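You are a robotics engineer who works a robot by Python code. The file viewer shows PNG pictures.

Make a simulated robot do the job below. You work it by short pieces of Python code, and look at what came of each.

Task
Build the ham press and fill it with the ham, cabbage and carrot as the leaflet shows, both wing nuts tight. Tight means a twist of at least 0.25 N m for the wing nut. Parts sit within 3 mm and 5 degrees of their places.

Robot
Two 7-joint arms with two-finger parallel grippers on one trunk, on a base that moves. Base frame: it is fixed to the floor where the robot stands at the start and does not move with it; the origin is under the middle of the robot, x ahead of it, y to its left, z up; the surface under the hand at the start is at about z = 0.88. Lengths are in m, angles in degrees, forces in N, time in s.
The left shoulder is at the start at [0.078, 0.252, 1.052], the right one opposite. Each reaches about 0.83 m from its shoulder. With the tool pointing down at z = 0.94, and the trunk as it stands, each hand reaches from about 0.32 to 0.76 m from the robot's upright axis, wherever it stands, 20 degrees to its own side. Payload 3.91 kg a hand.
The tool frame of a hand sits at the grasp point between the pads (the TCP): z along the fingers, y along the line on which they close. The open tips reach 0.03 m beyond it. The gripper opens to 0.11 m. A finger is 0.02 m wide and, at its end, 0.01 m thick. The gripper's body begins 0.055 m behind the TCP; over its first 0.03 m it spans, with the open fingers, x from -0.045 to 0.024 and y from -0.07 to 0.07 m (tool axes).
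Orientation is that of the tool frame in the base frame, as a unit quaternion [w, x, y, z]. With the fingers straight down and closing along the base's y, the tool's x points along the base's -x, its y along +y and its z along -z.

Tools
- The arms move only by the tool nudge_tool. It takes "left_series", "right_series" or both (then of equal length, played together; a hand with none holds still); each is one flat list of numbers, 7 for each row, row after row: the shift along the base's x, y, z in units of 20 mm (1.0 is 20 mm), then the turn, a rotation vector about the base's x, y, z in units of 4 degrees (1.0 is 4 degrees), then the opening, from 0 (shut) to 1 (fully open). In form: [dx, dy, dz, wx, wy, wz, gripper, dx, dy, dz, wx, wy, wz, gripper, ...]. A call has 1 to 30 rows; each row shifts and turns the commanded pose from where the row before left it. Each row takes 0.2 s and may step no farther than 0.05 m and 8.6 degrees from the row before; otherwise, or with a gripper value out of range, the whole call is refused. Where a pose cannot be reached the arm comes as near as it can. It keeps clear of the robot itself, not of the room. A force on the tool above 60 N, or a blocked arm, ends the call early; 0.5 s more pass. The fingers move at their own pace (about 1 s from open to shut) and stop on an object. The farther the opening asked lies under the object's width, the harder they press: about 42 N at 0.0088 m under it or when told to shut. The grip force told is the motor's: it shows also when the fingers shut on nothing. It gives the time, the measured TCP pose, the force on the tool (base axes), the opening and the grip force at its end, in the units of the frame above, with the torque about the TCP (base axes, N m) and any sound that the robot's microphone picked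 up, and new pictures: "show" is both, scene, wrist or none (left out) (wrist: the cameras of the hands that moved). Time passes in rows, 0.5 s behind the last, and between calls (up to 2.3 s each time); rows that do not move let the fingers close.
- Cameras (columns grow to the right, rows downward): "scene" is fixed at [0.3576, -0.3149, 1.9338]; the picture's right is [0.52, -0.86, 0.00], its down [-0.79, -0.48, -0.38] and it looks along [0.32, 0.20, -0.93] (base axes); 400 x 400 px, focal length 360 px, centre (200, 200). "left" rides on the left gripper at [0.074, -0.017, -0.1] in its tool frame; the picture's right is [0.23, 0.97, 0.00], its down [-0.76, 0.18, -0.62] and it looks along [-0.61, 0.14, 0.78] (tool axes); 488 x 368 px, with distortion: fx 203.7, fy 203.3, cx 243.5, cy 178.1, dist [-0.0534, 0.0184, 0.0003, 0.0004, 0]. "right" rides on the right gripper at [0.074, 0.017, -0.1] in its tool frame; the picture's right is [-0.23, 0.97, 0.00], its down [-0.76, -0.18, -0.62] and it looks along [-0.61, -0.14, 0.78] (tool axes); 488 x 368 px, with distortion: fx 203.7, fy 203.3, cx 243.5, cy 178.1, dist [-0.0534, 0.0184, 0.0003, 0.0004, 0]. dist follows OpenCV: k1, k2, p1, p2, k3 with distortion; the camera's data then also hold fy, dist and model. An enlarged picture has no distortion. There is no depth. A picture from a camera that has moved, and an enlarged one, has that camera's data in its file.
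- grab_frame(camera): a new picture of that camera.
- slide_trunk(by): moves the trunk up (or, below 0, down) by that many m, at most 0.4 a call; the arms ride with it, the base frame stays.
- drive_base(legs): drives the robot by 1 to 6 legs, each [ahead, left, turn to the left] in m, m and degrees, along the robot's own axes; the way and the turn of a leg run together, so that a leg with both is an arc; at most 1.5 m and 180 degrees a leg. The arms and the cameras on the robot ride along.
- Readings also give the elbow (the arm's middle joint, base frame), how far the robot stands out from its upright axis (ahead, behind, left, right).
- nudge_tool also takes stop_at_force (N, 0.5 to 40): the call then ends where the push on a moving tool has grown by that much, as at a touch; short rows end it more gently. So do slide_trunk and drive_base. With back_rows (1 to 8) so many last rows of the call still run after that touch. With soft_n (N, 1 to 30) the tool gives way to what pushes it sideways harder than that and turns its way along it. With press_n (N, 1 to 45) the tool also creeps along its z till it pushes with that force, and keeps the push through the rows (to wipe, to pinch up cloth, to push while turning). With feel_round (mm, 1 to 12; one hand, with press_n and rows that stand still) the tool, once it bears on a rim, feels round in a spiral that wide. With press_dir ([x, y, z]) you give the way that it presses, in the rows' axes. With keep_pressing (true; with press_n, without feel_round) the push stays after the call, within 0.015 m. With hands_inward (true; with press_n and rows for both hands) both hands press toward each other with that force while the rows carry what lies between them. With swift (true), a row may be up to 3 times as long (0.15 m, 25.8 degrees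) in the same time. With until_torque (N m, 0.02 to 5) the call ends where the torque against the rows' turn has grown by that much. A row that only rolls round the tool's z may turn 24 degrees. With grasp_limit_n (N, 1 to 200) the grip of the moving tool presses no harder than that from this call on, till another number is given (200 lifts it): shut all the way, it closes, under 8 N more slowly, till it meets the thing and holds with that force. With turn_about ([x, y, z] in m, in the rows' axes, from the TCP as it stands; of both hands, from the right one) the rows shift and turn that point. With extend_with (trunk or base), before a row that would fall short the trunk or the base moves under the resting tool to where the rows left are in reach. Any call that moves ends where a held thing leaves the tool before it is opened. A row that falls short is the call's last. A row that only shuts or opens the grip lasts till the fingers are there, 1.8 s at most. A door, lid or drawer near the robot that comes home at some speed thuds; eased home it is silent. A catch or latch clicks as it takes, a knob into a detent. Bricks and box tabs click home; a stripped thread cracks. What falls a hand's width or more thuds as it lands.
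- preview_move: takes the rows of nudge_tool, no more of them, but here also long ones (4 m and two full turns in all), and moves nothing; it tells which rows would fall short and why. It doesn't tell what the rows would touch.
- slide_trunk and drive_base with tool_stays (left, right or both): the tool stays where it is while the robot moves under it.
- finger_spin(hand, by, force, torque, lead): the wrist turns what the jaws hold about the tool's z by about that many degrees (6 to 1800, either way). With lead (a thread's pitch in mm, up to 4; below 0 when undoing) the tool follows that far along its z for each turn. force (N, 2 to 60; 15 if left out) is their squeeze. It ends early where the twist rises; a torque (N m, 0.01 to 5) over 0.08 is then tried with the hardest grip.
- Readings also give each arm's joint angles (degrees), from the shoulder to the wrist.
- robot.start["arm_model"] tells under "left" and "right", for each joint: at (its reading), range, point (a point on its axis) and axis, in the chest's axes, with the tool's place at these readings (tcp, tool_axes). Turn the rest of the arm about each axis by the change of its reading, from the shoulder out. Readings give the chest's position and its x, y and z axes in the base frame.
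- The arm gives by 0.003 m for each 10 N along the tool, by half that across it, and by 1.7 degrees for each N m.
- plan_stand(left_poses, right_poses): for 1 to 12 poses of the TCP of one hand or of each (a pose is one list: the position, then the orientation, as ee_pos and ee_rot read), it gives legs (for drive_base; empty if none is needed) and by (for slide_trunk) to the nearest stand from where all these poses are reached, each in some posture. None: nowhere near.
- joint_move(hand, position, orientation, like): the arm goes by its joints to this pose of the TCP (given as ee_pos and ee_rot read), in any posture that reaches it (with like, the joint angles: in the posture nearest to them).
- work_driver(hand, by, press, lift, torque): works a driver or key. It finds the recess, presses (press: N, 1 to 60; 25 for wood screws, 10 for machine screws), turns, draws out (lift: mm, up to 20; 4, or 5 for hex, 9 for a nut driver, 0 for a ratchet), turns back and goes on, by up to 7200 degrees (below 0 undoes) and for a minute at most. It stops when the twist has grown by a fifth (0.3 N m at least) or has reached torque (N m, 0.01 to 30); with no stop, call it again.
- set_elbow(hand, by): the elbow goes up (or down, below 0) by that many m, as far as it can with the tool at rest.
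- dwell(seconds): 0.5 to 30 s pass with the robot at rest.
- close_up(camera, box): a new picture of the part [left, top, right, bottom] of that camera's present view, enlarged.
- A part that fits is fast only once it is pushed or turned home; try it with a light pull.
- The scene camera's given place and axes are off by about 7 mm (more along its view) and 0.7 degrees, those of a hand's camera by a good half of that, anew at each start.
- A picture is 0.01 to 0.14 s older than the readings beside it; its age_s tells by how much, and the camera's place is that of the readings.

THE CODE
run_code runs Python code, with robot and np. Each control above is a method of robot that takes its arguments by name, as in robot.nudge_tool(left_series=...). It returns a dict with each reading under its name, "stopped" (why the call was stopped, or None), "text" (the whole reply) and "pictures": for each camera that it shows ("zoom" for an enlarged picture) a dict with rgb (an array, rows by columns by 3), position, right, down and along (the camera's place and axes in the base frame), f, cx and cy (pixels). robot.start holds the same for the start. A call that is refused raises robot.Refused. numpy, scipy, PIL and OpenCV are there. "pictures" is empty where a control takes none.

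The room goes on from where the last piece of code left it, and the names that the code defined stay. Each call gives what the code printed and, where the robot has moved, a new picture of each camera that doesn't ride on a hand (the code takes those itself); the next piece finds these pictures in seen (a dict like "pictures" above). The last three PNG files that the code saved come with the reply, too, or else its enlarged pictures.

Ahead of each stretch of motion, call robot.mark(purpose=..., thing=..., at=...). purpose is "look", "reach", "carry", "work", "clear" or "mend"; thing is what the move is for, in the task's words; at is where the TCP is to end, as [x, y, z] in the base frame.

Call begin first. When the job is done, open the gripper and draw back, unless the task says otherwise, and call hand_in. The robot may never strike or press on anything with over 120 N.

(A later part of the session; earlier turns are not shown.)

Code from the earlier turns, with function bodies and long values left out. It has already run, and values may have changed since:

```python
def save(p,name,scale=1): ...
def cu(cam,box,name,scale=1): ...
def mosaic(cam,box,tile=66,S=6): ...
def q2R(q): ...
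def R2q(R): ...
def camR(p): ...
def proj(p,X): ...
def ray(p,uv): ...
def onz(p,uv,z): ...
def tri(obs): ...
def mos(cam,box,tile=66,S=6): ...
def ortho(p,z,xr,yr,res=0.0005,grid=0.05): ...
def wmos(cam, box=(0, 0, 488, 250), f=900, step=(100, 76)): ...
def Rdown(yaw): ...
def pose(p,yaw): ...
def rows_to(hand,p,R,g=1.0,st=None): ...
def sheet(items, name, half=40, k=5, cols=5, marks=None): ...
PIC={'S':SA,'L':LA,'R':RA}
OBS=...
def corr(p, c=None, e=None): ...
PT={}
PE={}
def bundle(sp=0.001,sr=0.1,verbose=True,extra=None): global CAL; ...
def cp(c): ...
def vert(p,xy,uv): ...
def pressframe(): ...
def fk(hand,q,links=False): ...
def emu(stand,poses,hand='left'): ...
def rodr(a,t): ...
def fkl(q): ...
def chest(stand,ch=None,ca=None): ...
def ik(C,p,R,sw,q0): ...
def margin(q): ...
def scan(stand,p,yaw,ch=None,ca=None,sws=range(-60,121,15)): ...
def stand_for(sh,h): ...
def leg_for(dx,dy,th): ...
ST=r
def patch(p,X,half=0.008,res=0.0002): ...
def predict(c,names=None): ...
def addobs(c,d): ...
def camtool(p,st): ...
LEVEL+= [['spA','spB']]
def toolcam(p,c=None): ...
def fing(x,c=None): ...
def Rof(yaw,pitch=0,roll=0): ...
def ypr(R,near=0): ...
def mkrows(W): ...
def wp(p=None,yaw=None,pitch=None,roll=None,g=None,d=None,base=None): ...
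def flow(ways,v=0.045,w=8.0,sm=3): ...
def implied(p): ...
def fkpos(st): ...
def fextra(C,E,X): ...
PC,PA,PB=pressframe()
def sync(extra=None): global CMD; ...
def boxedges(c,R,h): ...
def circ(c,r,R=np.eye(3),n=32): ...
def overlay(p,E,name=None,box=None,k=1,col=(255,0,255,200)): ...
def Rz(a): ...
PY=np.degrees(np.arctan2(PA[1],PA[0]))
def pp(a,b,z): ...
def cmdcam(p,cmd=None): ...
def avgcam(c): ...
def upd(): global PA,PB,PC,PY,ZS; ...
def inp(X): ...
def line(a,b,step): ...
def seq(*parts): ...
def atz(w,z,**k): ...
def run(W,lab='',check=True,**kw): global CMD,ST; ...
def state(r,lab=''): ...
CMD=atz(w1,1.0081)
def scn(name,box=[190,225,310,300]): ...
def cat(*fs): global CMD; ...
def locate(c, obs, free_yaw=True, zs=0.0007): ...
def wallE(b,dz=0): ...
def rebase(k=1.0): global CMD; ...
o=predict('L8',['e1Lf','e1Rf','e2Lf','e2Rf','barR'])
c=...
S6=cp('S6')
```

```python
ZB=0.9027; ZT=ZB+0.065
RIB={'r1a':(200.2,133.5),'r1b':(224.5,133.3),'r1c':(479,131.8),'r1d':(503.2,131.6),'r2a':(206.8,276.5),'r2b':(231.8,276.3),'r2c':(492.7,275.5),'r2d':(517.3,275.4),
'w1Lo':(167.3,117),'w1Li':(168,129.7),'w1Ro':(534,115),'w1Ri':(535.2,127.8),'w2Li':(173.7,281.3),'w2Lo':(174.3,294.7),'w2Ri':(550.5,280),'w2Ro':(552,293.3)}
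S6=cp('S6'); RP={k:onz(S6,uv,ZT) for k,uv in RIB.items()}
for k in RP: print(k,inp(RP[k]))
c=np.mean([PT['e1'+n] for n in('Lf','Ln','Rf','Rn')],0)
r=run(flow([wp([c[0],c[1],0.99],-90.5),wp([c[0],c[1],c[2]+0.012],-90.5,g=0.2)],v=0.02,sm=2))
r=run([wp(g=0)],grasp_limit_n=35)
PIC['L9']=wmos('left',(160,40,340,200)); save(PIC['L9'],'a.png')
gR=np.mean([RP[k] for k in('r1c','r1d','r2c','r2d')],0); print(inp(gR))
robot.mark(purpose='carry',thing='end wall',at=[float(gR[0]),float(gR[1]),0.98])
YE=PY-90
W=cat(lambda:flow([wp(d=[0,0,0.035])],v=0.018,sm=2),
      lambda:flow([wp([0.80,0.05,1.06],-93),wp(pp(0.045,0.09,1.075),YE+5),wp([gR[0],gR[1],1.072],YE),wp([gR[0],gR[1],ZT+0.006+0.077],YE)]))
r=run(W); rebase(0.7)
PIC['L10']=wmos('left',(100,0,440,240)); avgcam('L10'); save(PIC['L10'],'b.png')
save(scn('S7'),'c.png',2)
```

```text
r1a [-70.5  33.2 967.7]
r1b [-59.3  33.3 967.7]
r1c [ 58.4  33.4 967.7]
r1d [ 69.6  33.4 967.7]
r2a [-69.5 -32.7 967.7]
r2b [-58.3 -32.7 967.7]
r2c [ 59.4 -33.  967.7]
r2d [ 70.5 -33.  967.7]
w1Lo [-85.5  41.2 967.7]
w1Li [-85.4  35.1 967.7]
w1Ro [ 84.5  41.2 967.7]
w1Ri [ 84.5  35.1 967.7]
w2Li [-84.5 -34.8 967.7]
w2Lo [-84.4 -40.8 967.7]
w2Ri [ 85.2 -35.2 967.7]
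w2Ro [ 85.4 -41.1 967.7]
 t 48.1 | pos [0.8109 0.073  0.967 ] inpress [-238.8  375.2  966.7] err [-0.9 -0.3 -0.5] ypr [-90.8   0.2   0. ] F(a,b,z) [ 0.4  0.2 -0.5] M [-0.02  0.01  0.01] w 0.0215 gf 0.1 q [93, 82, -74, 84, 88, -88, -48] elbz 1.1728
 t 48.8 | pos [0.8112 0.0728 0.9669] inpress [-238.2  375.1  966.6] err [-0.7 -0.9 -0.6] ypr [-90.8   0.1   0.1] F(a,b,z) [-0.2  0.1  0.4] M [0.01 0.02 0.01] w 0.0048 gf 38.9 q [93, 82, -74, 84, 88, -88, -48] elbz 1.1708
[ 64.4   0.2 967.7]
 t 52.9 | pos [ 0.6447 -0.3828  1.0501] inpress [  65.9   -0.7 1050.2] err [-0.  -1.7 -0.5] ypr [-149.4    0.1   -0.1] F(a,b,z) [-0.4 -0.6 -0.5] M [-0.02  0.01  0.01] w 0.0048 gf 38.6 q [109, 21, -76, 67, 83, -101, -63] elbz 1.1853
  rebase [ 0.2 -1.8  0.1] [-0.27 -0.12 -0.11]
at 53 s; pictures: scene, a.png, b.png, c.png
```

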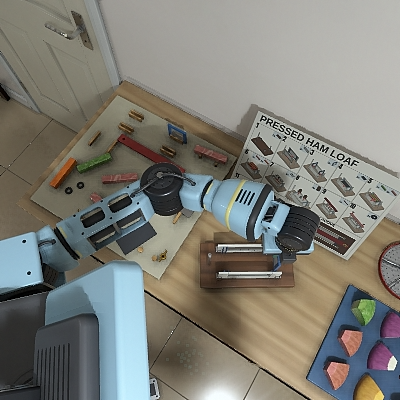

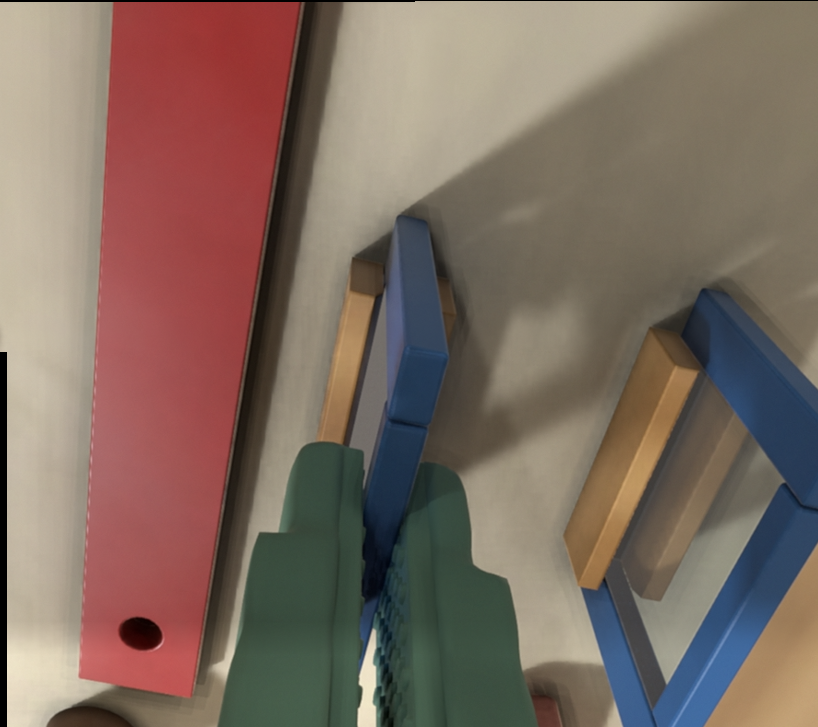

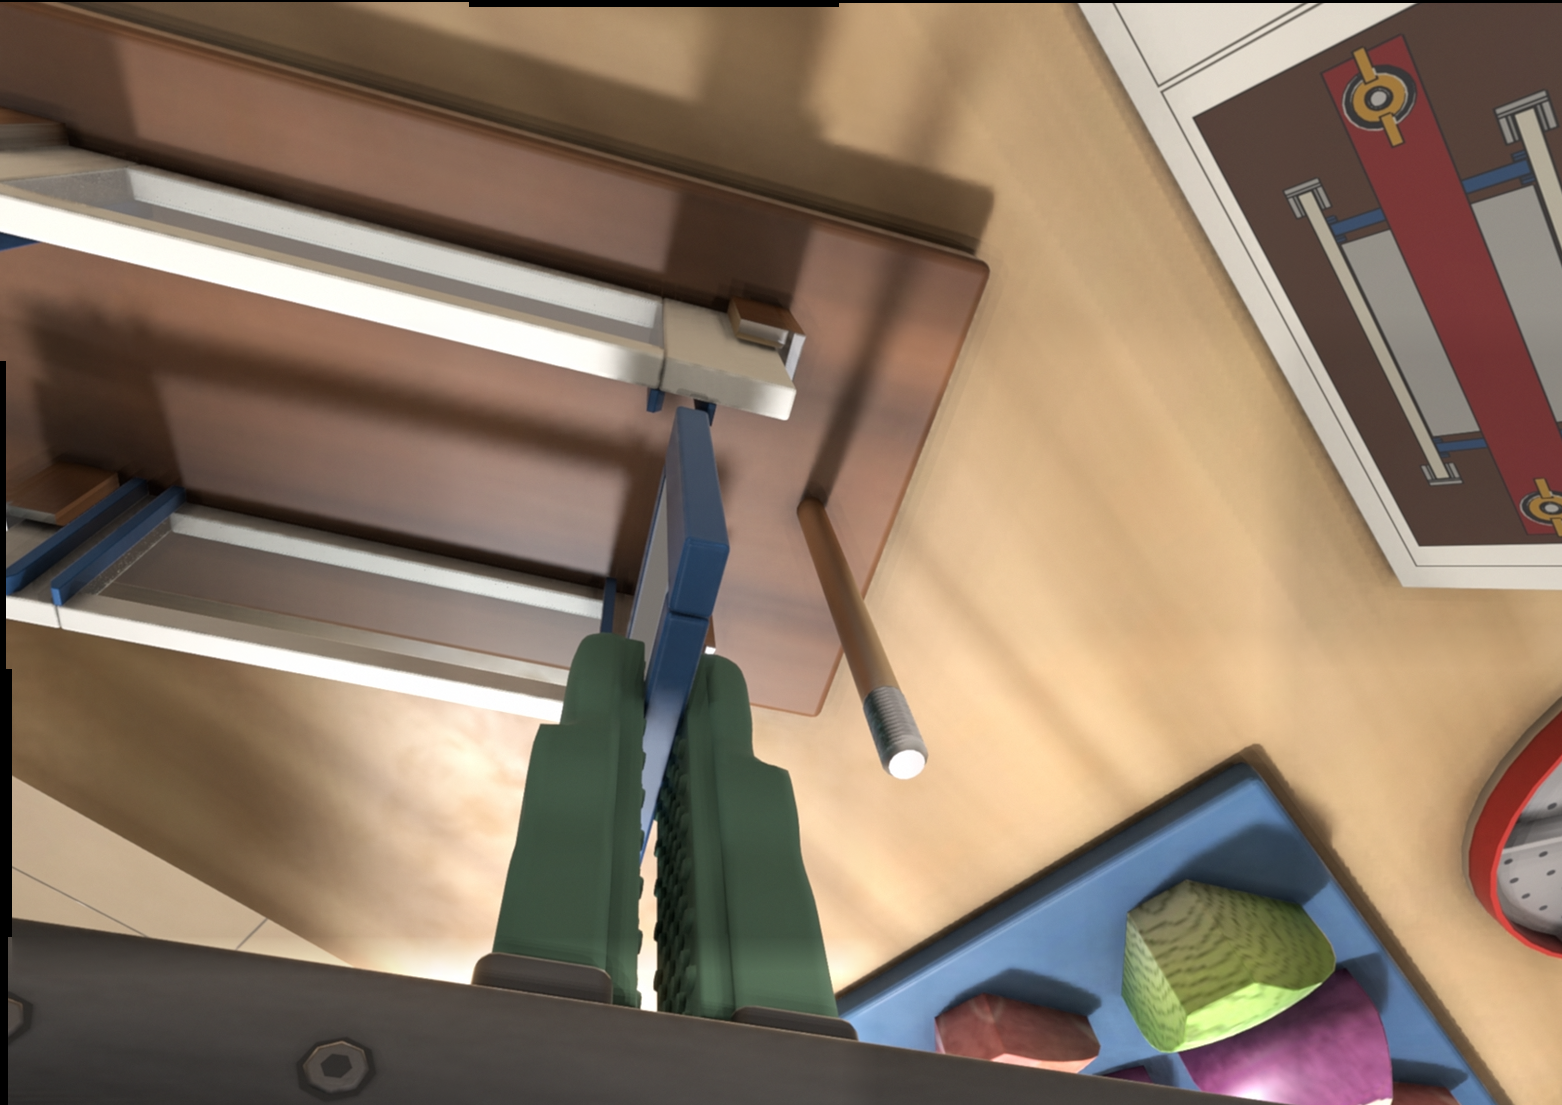

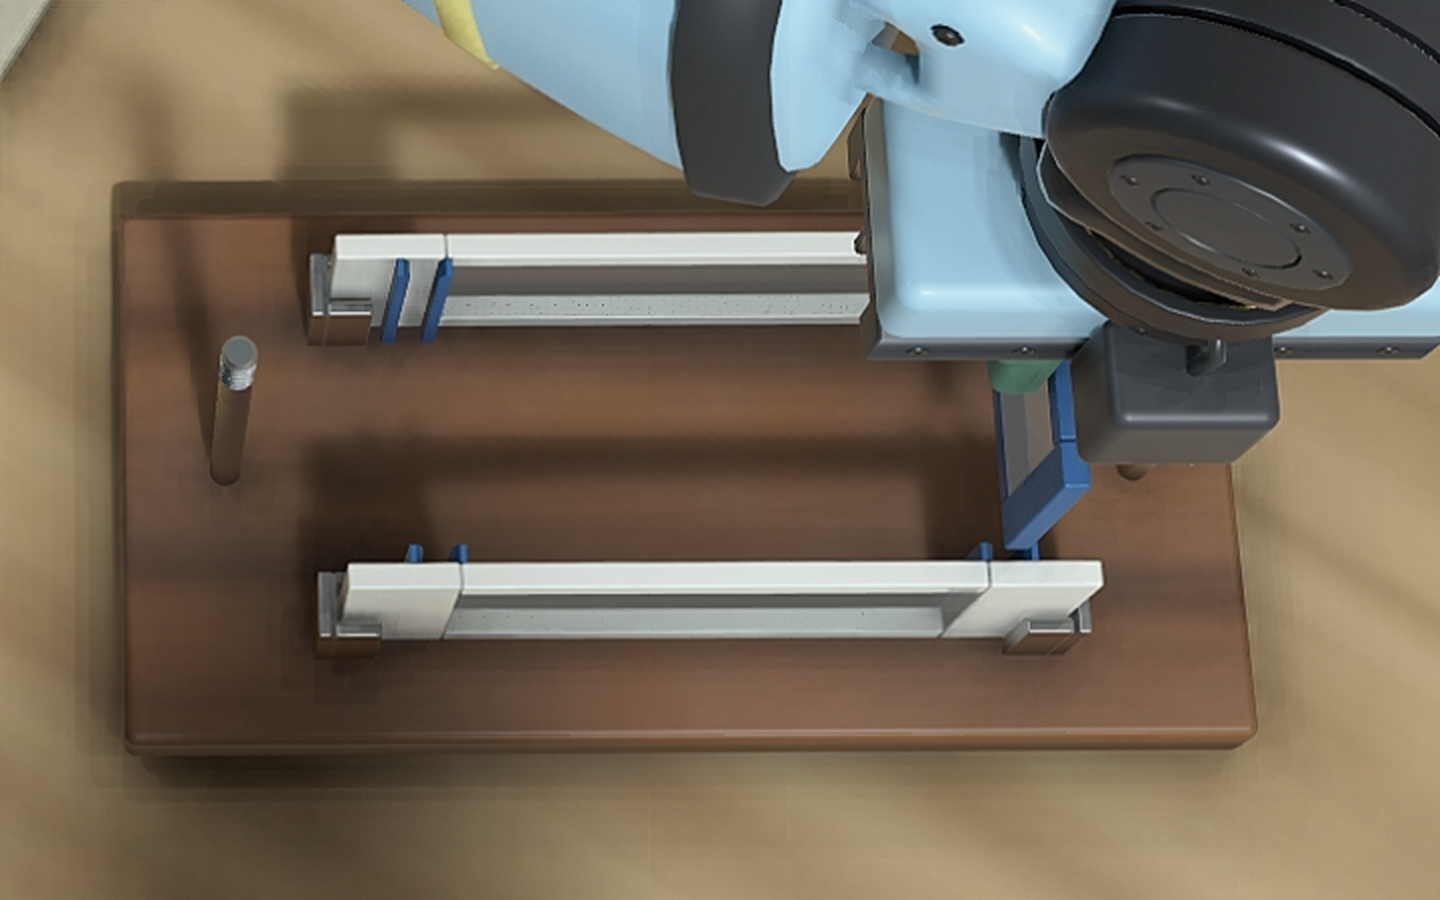

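```python
P=PIC['L10']
sheet([(P,(682,405),'rib'),(P,(706,545),'top'),(P,(785,402),'w1R'),(P,(905,760),'rod2'),(P,(40,600),'r2ab')],'a.png',half=42,k=7,cols=3)
sheet([(PIC['S7'],(518,255),'e')],'b.png',half=42,k=10)
for k in RP: PT[k]=RP[k]
print(predict('L10',['r1c','r1d','w1Ro','w1Ri','rod2t','r2a','r2b']))
```

```text
{'r1c': array([651.685 , 393.3863]), 'r1d': array([709.6306, 407.1854]), 'w1Ro': array([797.966 , 382.1702]), 'w1Ri': array([788.0902, 416.1455]), 'rod2t': array([908.8266, 755.197 ]), 'r2b': array([ 52.4557, 590.125 ])}
at 53 s; pictures: a.png, b.png
```

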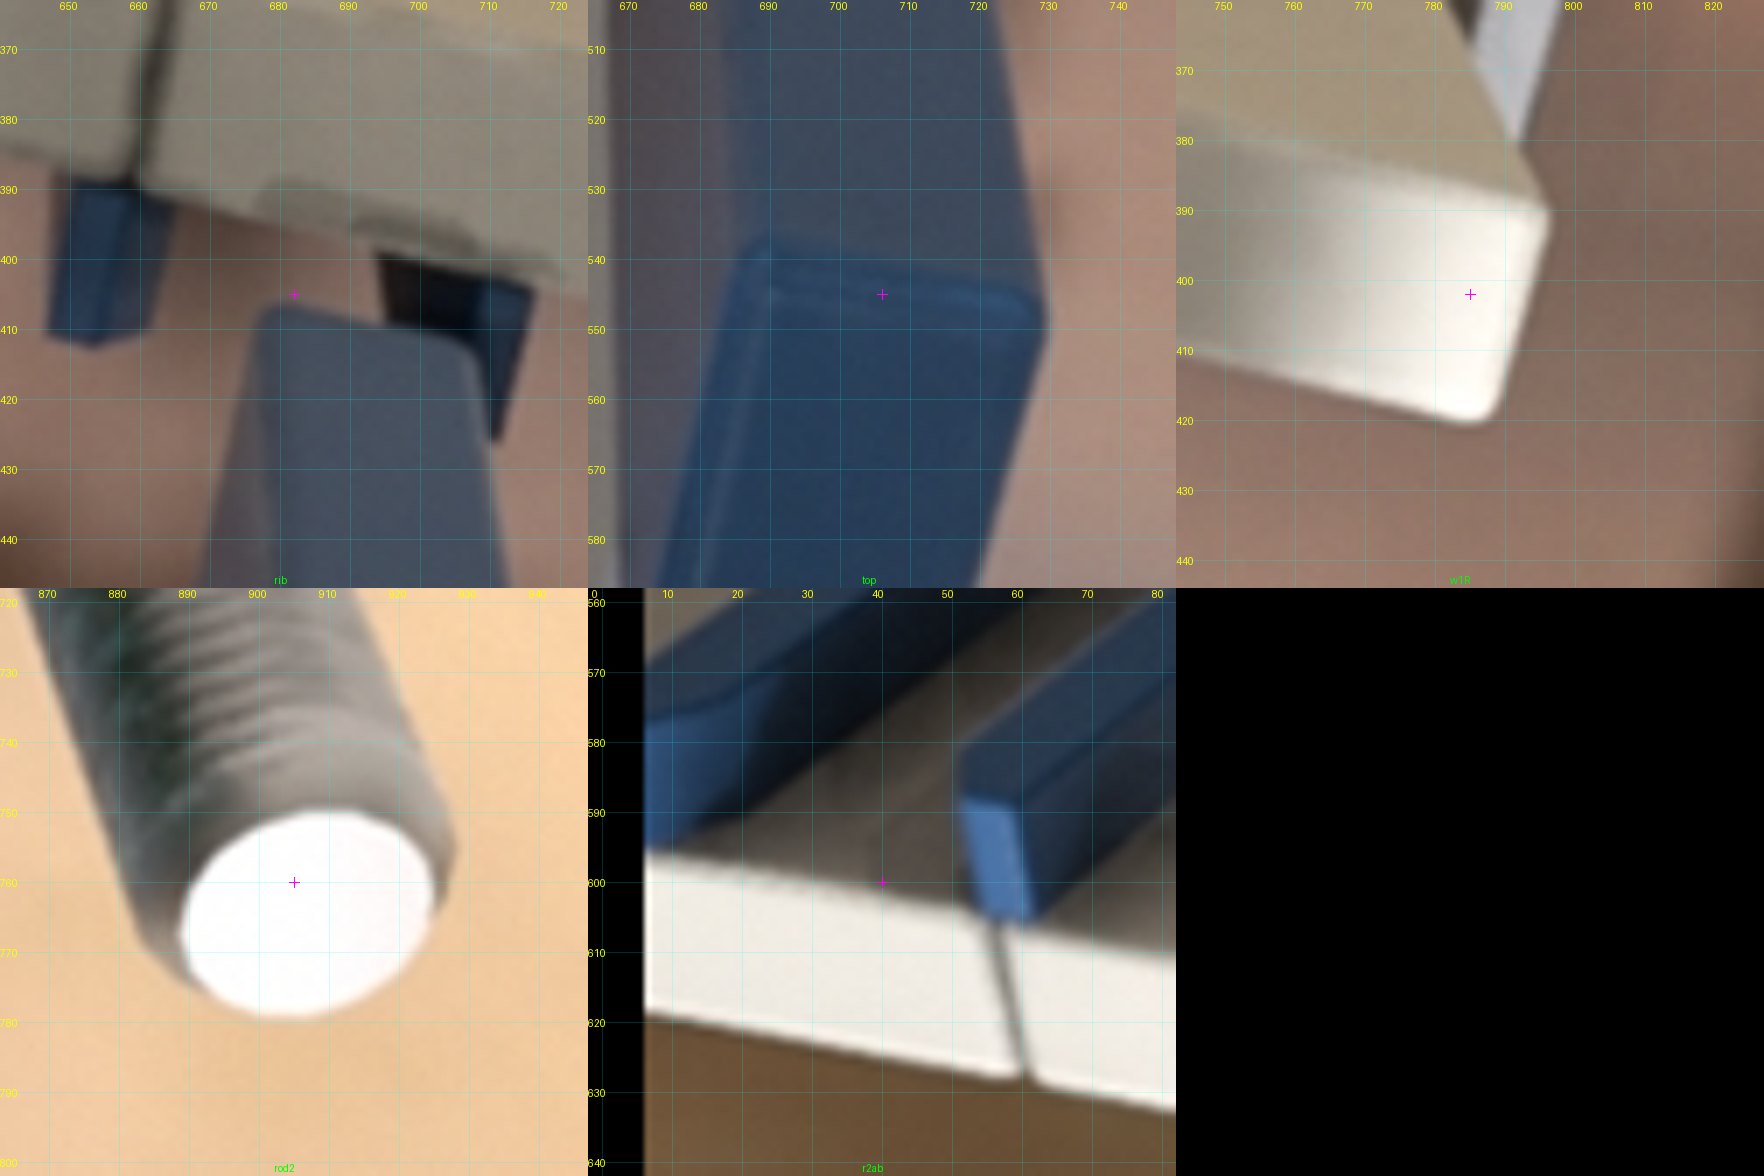

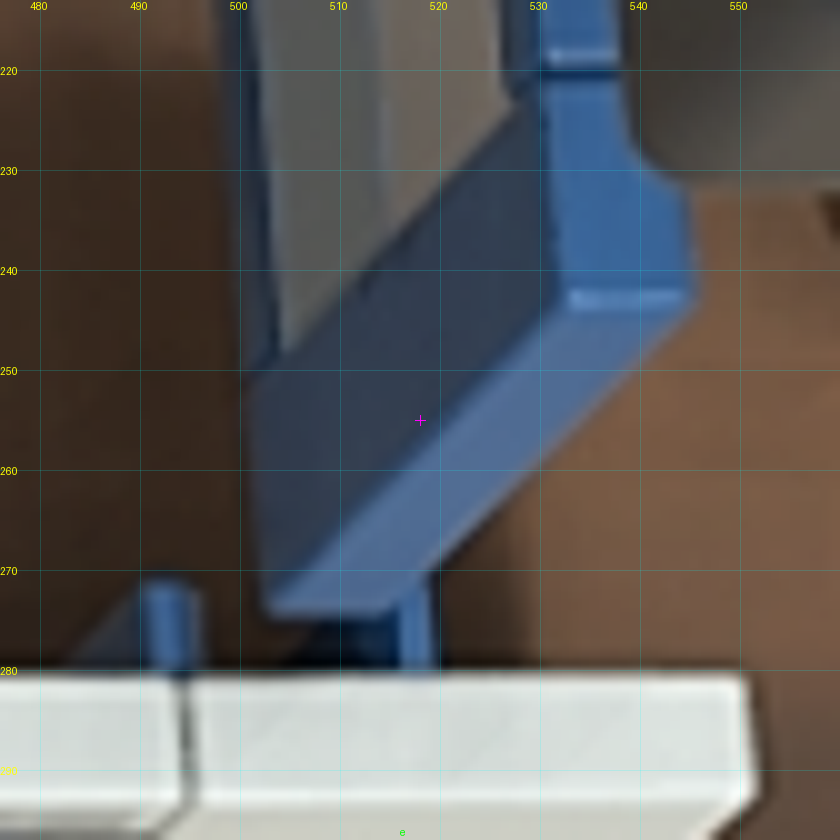

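```python
for k,uv in RIB.items(): OBS.setdefault(k,{})['S6']=uv
LEVEL.append(list(RIB))
addobs('L10',dict(r1c=(652.5,400.3),w1Ro=(797.5,388),w1Ri=(788,421.5),rod2t=(906.8,764.6),r2b=(56.5,597)))
OBS['r1d']['L10']=(710.5,414.5)
addobs('L7',dict(w1Lo=(300+1720/1.8,397/1.8),w1Li=(300+1638/1.8,369/1.8),r1a=(300+1442/1.8,627/1.8),s1n=(300+1237/1.8,395/1.8),s2n=(300+294/1.8,114/1.8)))
bundle(sp=0.001,extra=fextra); upd()
for k in list(RIB)+['rod1t','rod2t']: print(k,inp(PT[k]),end='; ')
print()
ip,ie=implied(corr(PIC['L10'],np.zeros(6),PE['L10'])); print('tcp',inp(ip),ie-[PY,0,0])
tc=toolcam(PIC['L10']); 
for uv,z in [((685,536),0.0115),((731,544),0.0115),((676.5,405.5),0.0765),((708,412),0.0765)]: print(onz(tc,uv,z),inp(onz(cp('L10'),uv,ip[2]-z)))
for uv,z in [((502.3,274.7),0.0765),((515.5,274.7),0.0765),((532,244),0.0115),((546,243.7),0.0115)]: print('scene',inp(onz(cp('S7'),uv,ip[2]-z)))
```

```text
scene [  1.    3.2 -10.8] [-0.24  0.28  0.47]
left [ 1.5 -1.1  0.5] [ 0.24 -0.05  0.39]
right [ 2.6 -1.   0.9] [-0.01 -0.1  -0.11]
L rms 0.22 worst wash2 0.4 (array([-0.4, -0. ,  0.4]), array([0.01, 0.01, 0.03]))
L1 rms 0.31 worst knob 0.9 (array([ 1. ,  1.1, -0.1]), array([ 0.01, -0.03, -0.01]))
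L10 rms 0.28 worst r2b 0.5 (array([ 0.2,  0.4, -0.2]), array([ 0.04, -0.05, -0.04]))
L2 rms 0.22 worst sw1Rn 0.3 (array([-0.3,  0.6,  0.1]), array([0.01, 0.01, 0.01]))
L4 rms 0.32 worst s4f 0.4 (array([-0.2, -0.2, -0.2]), array([-0.  ,  0.03, -0.06]))
L5 rms 0.34 worst sw2f 0.6 (array([-0.2, -0.1,  0.2]), array([ 0.01,  0.04, -0.  ]))
L7 rms 0.27 worst s2n 0.5 (array([-0.1, -0.4,  0.2]), array([-0.04,  0.  ,  0.  ]))
L8 rms 0.32 worst e2Rf 0.4 (array([ 0.2, -0.2, -0.1]), array([-0.01, -0.01,  0.03]))
R rms 0.42 worst knob 1.7 (array([ 0. ,  0.3, -0.1]), array([-0.02,  0.  ,  0.  ]))
S rms 0.33 worst knob 0.9 
S6 rms 0.28 worst w1Lo 0.7 
press [ 0.6114 -0.3251  0.9332] -59.11267545899207
r1a [-70.6  33.5 967. ]; r1b [-59.2  33.4 967. ]; r1c [ 58.6  33.5 967. ]; r1d [ 69.8  33.4 967. ]; r2a [-69.4 -32.7 967. ]; r2b [-58.2 -32.8 967.1]; r2c [ 59.5 -32.9 967. ]; r2d [ 70.6 -32.9 967. ]; w1Lo [-85.2  41.2 966.9]; w1Li [-85.2  35.2 967. ]; w1Ro [ 84.6  41.4 967. ]; w1Ri [ 84.7  35.4 967. ]; w2Li [-84.4 -34.7 967. ]; w2Lo [-84.3 -40.8 967. ]; w2Ri [ 85.4 -35.1 967. ]; w2Ro [ 85.5 -41.  967. ]; rod1t [-109.7    0.3 1024.1]; rod2t [ 110.1    0.  1024.2]; 
tcp [  65.9    0.9 1050.6] [-90.1109   0.0027  -0.0412]
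[ 0.0346 -0.0034  0.0115] [  62.6   35.5 1039.1]
[0.0349 0.0025 0.0115] [  68.5   35.8 1039.1]
[ 0.0343 -0.0033  0.0765] [ 62.7  35.2 974.1]
[0.0345 0.0026 0.0765] [ 68.6  35.4 974.1]
scene [ 62.4 -33.9 974.1]
scene [ 68.3 -34.  974.1]
scene [  62.5  -33.6 1039.1]
scene [  68.4  -33.5 1039.1]
at 53 s; pictures: none, as the robot has not moved
```

```python
ZB=0.9022; ZT=0.967
CMD[:3]=ip
w1=wp(d=-0.0009*PA-0.0007*PB+[0,0,-0.003],yaw=CMD[3]+0.6)
r=run(seq((w1,0.002),(atz(w1,1.038),0.002),(atz(w1,0.984),0.005),(atz(w1,0.9775),0.0013)),stop_at_force=7)
save(scn('S7'),'c.png',2)
```

```text
t 57.7 | pos [ 0.6437 -0.3812  0.98  ] inpress [ 65.   -0.8 980. ] err [-0.9 -0.6  2.5] ypr [-148.4    0.    -0. ] F(a,b,z) [-0.6 -0.4  3. ] M [ 0.15  0.02 -0.02] w 0.0048 gf 38.8 q [103, 21, -79, 68, 80, -94, -62] elbz 1.1514
at 58 s; pictures: scene, c.png
```

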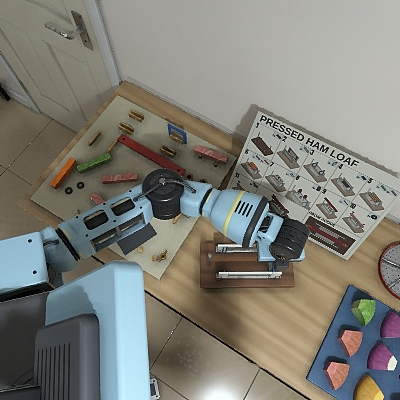

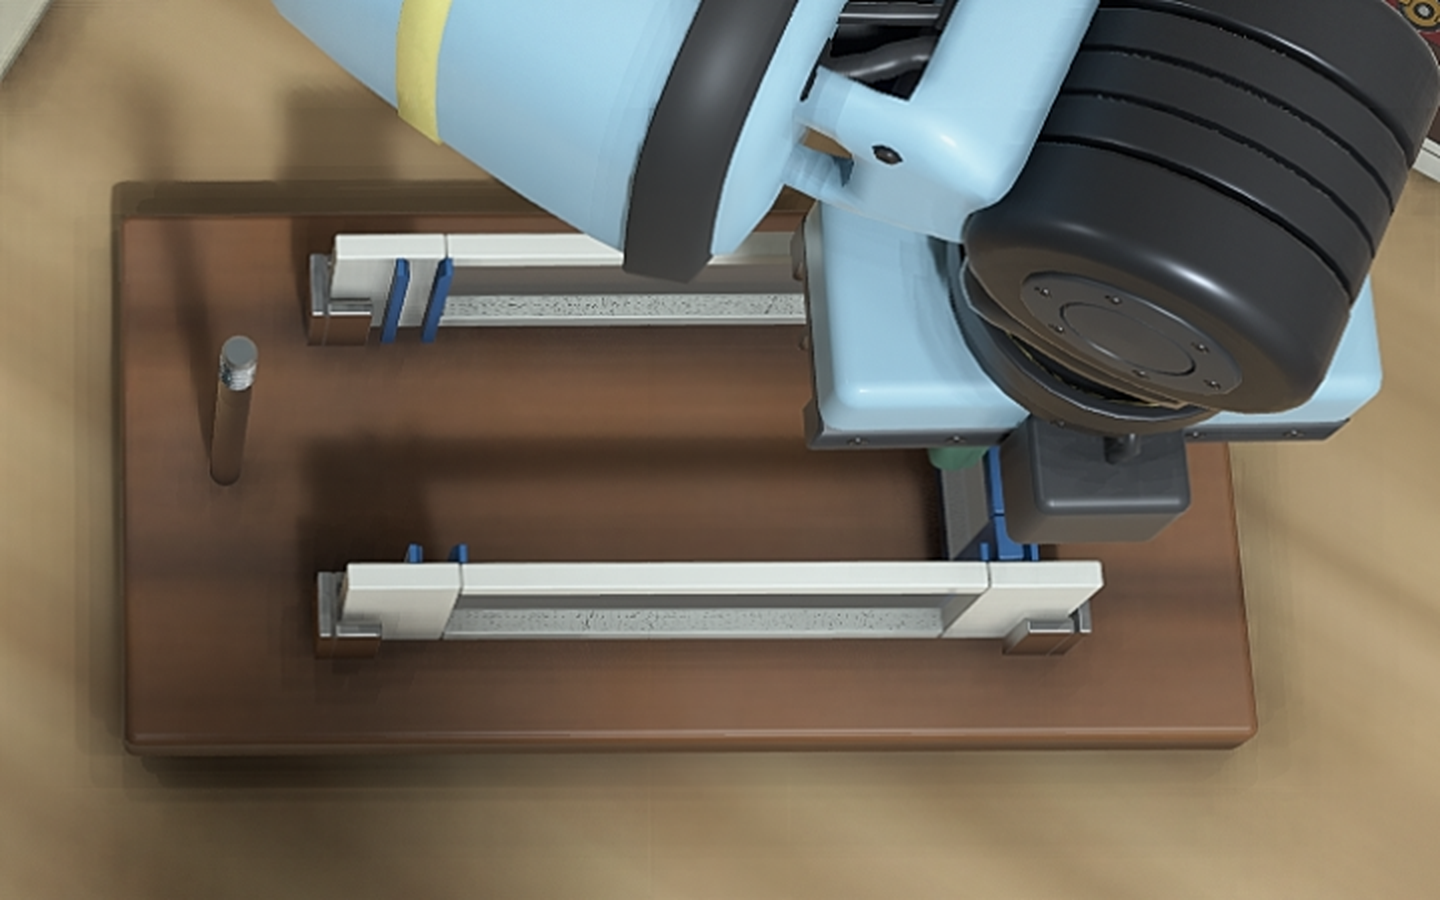

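```python
robot.mark(purpose='clear',thing='end wall',at=[0.644,-0.381,1.04])
r=run([wp(g=0.2,d=[0,0,0.002])])
c=np.mean([PT['e2'+n] for n in('Lf','Ln','Rf','Rn')],0); print(c)
robot.mark(purpose='reach',thing='second end wall',at=[c[0],c[1],c[2]+0.012])
r=run(flow([atz(CMD,1.05),wp(pp(0.03,0.10,1.07),-140,g=0.25),wp([c[0]-0.01,c[1]-0.02,1.035],-92),wp([c[0],c[1],1.0],-90.5,g=0.27)])); rebase(0.7)
PIC['L11']=wmos('left',(160,60,340,220)); avgcam('L11')
P=cp('L11'); overlay(P,boxedges(c-[0,0,0.0325],Rz(-90.5),[0.0345,0.003,0.0325]),'a.png',k=1.6)
save(scn('S7'),'c.png',1.5)
```

```text
t 58.5 | pos [ 0.6429 -0.3799  0.9783] inpress [ 63.7  -1.  978.7] err [-1.7  0.5 -0.8] ypr [-148.4    0.    -0. ] F(a,b,z) [ 0.3 -0.3 -0.3] M [ 0.01 -0.01 -0.03] w 0.022 gf 0.1 q [103, 22, -79, 68, 80, -94, -61] elbz 1.1478
[0.8715 0.0722 0.9552]
 t 62.4 | pos [0.8709 0.0743 0.9999] inpress [-210.3  427.  1001. ] err [-1.6  2.4  1. ] ypr [-90.8  -0.1  -0.1] F(a,b,z) [ 0.4  0.3 -0.3] M [-0.03  0.02 -0.01] w 0.0296 gf 0.0 q [100, 73, -73, 65, 84, -94, -58] elbz 1.1697
  rebase [-1.5  2.2  1.1] [-0.28 -0.16 -0.08]
at 62 s; pictures: scene, a.png, c.png
```

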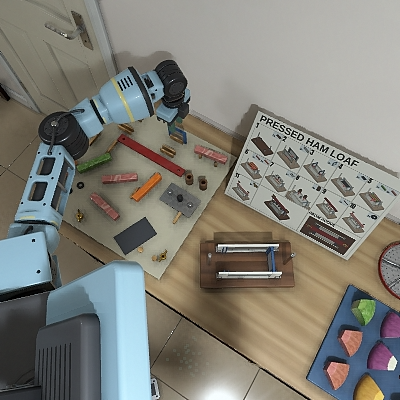

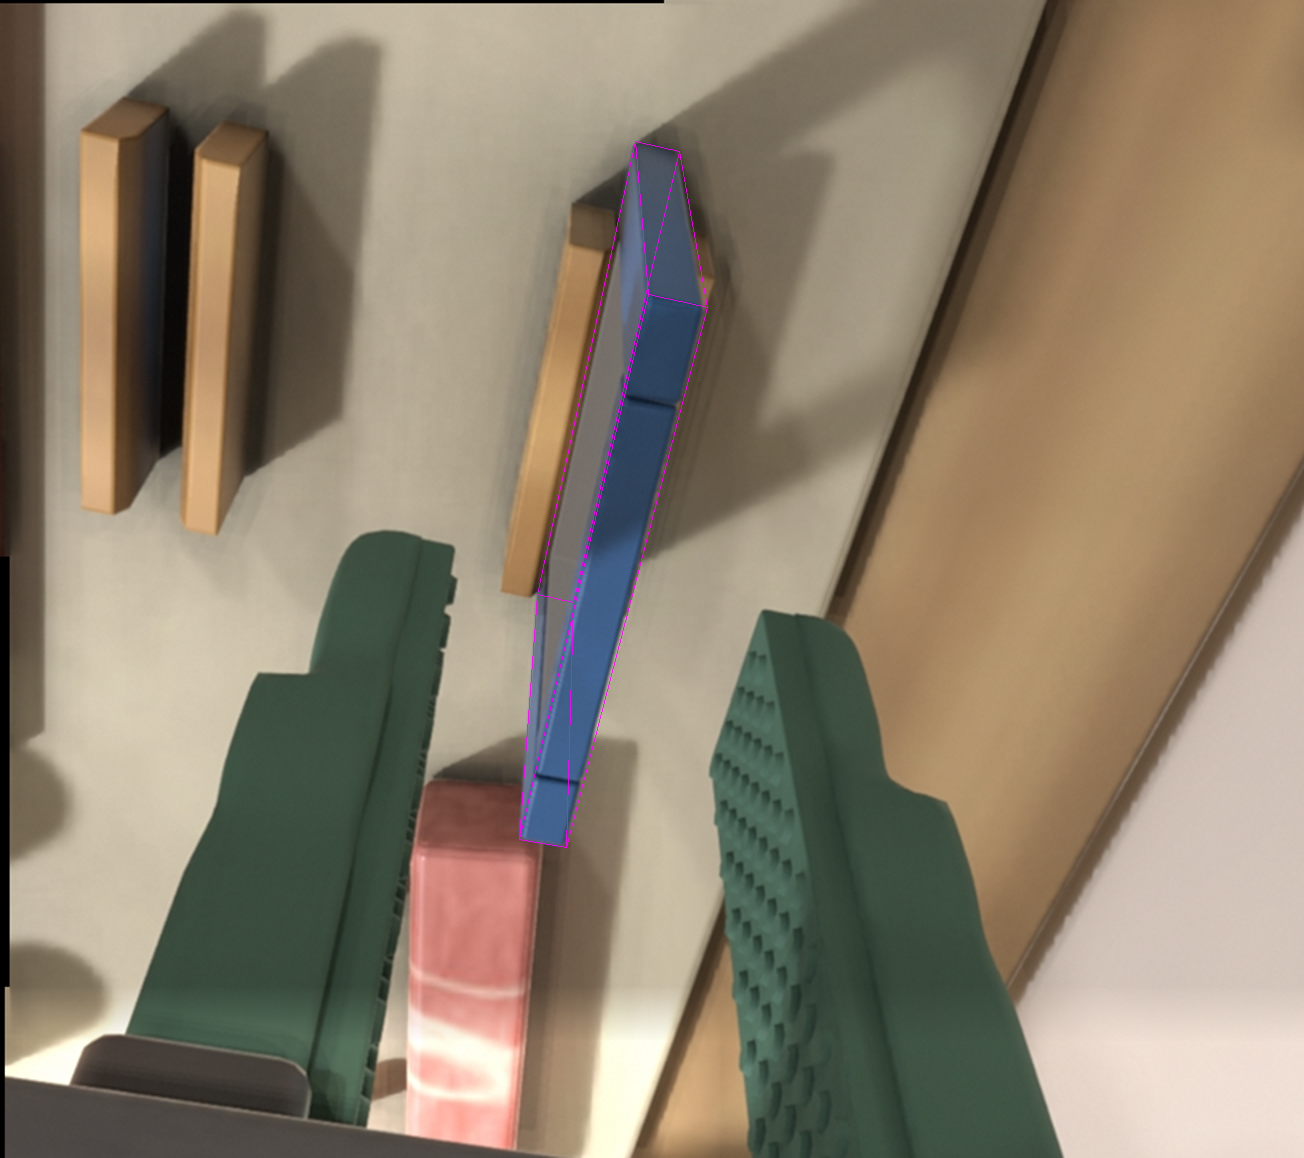

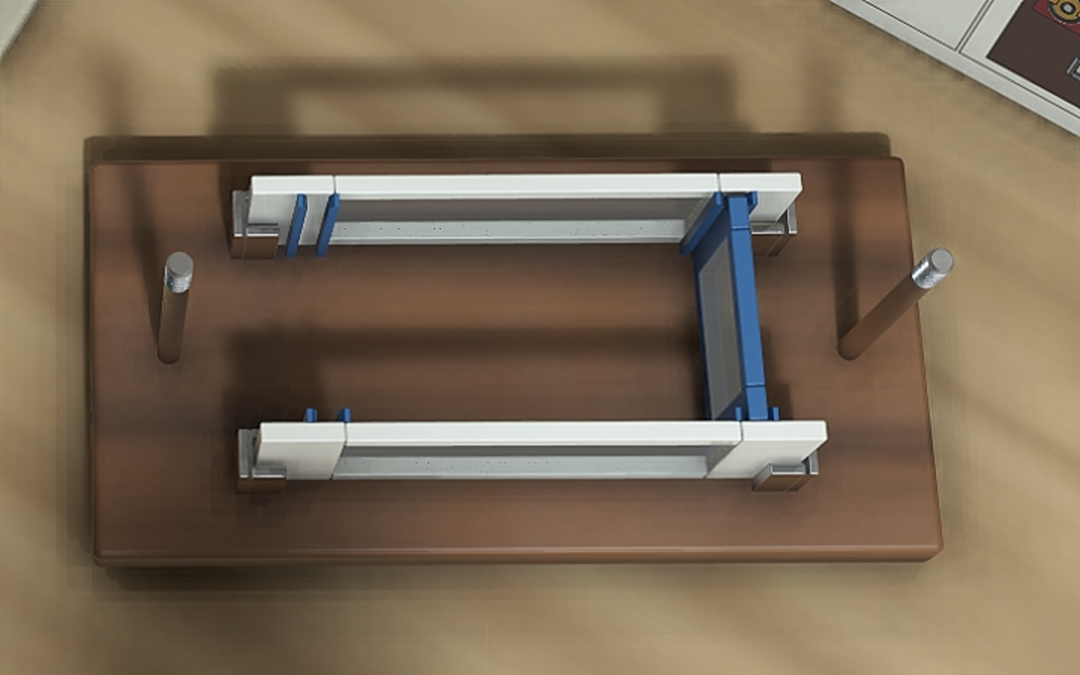

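```python
r=run(flow([wp([c[0],c[1],0.985],-90.4),wp([c[0],c[1],c[2]+0.012],-90.4,g=0.2)],v=0.02,sm=2))
r=run([wp(g=0)],grasp_limit_n=35)
gL=np.mean([PT[k] for k in('r1a','r1b','r2a','r2b')],0); print(inp(gL))
robot.mark(purpose='carry',thing='second end wall',at=[float(gL[0]),float(gL[1]),0.98])
YE=PY-90+0.8
W=cat(lambda:flow([wp(d=[0,0,0.035])],v=0.018,sm=2),
      lambda:flow([wp([0.85,0.05,1.05],-93),wp(pp(-0.06,0.10,1.072),YE+5),wp([gL[0],gL[1],1.07],YE),wp([gL[0],gL[1],ZT+0.006+0.077],YE)]))
r=run(W); rebase(0.7)
PIC['L12']=wmos('left',(100,0,440,240)); avgcam('L12'); save(PIC['L12'],'b.png')
save(scn('S7'),'c.png',2)
o=predict('L12',['r1a','w1Lo','rod1t','r1c','r2d']); print(o)
sheet([(PIC['L12'],(682,405),'rib'),(PIC['L12'],(706,545),'top')]+[(PIC['L12'],uv,n) for n,uv in o.items() if n!='r1a'],'a.png',half=42,k=7,cols=3)
```

```text
t 63.4 | pos [0.871  0.0724 0.9662] inpress [-208.2  426.5  966.9] err [-1.   0.3 -0.3] ypr [-90.5   0.   -0. ] F(a,b,z) [-0.6 -0.  -0.1] M [-0.02 -0.02  0.04] w 0.0217 gf 0.0 q [95, 72, -73, 64, 85, -89, -58] elbz 1.1623
 t 64.1 | pos [0.871  0.0723 0.966 ] inpress [-208.1  426.5  966.8] err [-1.   0.3 -0.5] ypr [-90.5  -0.1  -0.1] F(a,b,z) [0.1 0.3 0. ] M [-0.02 -0.01  0.02] w 0.0052 gf 38.2 q [95, 72, -73, 64, 85, -89, -58] elbz 1.1623
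[-64.4   0.3 967. ]
 t 68.0 | pos [ 0.5782 -0.2705  1.0477] inpress [ -63.9   -1.4 1047.9] err [-1.3 -1.3 -2.1] ypr [-148.4   -0.1    0. ] F(a,b,z) [-0.4 -0.3  0. ] M [-0.01  0.01  0.01] w 0.0052 gf 38.6 q [107, 40, -75, 105, 90, -102, -43] elbz 1.1736
  rebase [-0.9 -1.2 -1.6] [-0.11 -0.08  0.07]
{'r1a': array([660.739 , 392.8346]), 'w1Lo': array([591.6837, 327.0173]), 'rod1t': array([360.3422, 650.1767]), 'r1c': array([1268.1765,  550.0591]), 'r2d': array([1141.8983,  808.4911])}
at 68 s; pictures: scene, b.png, c.png, a.png
```

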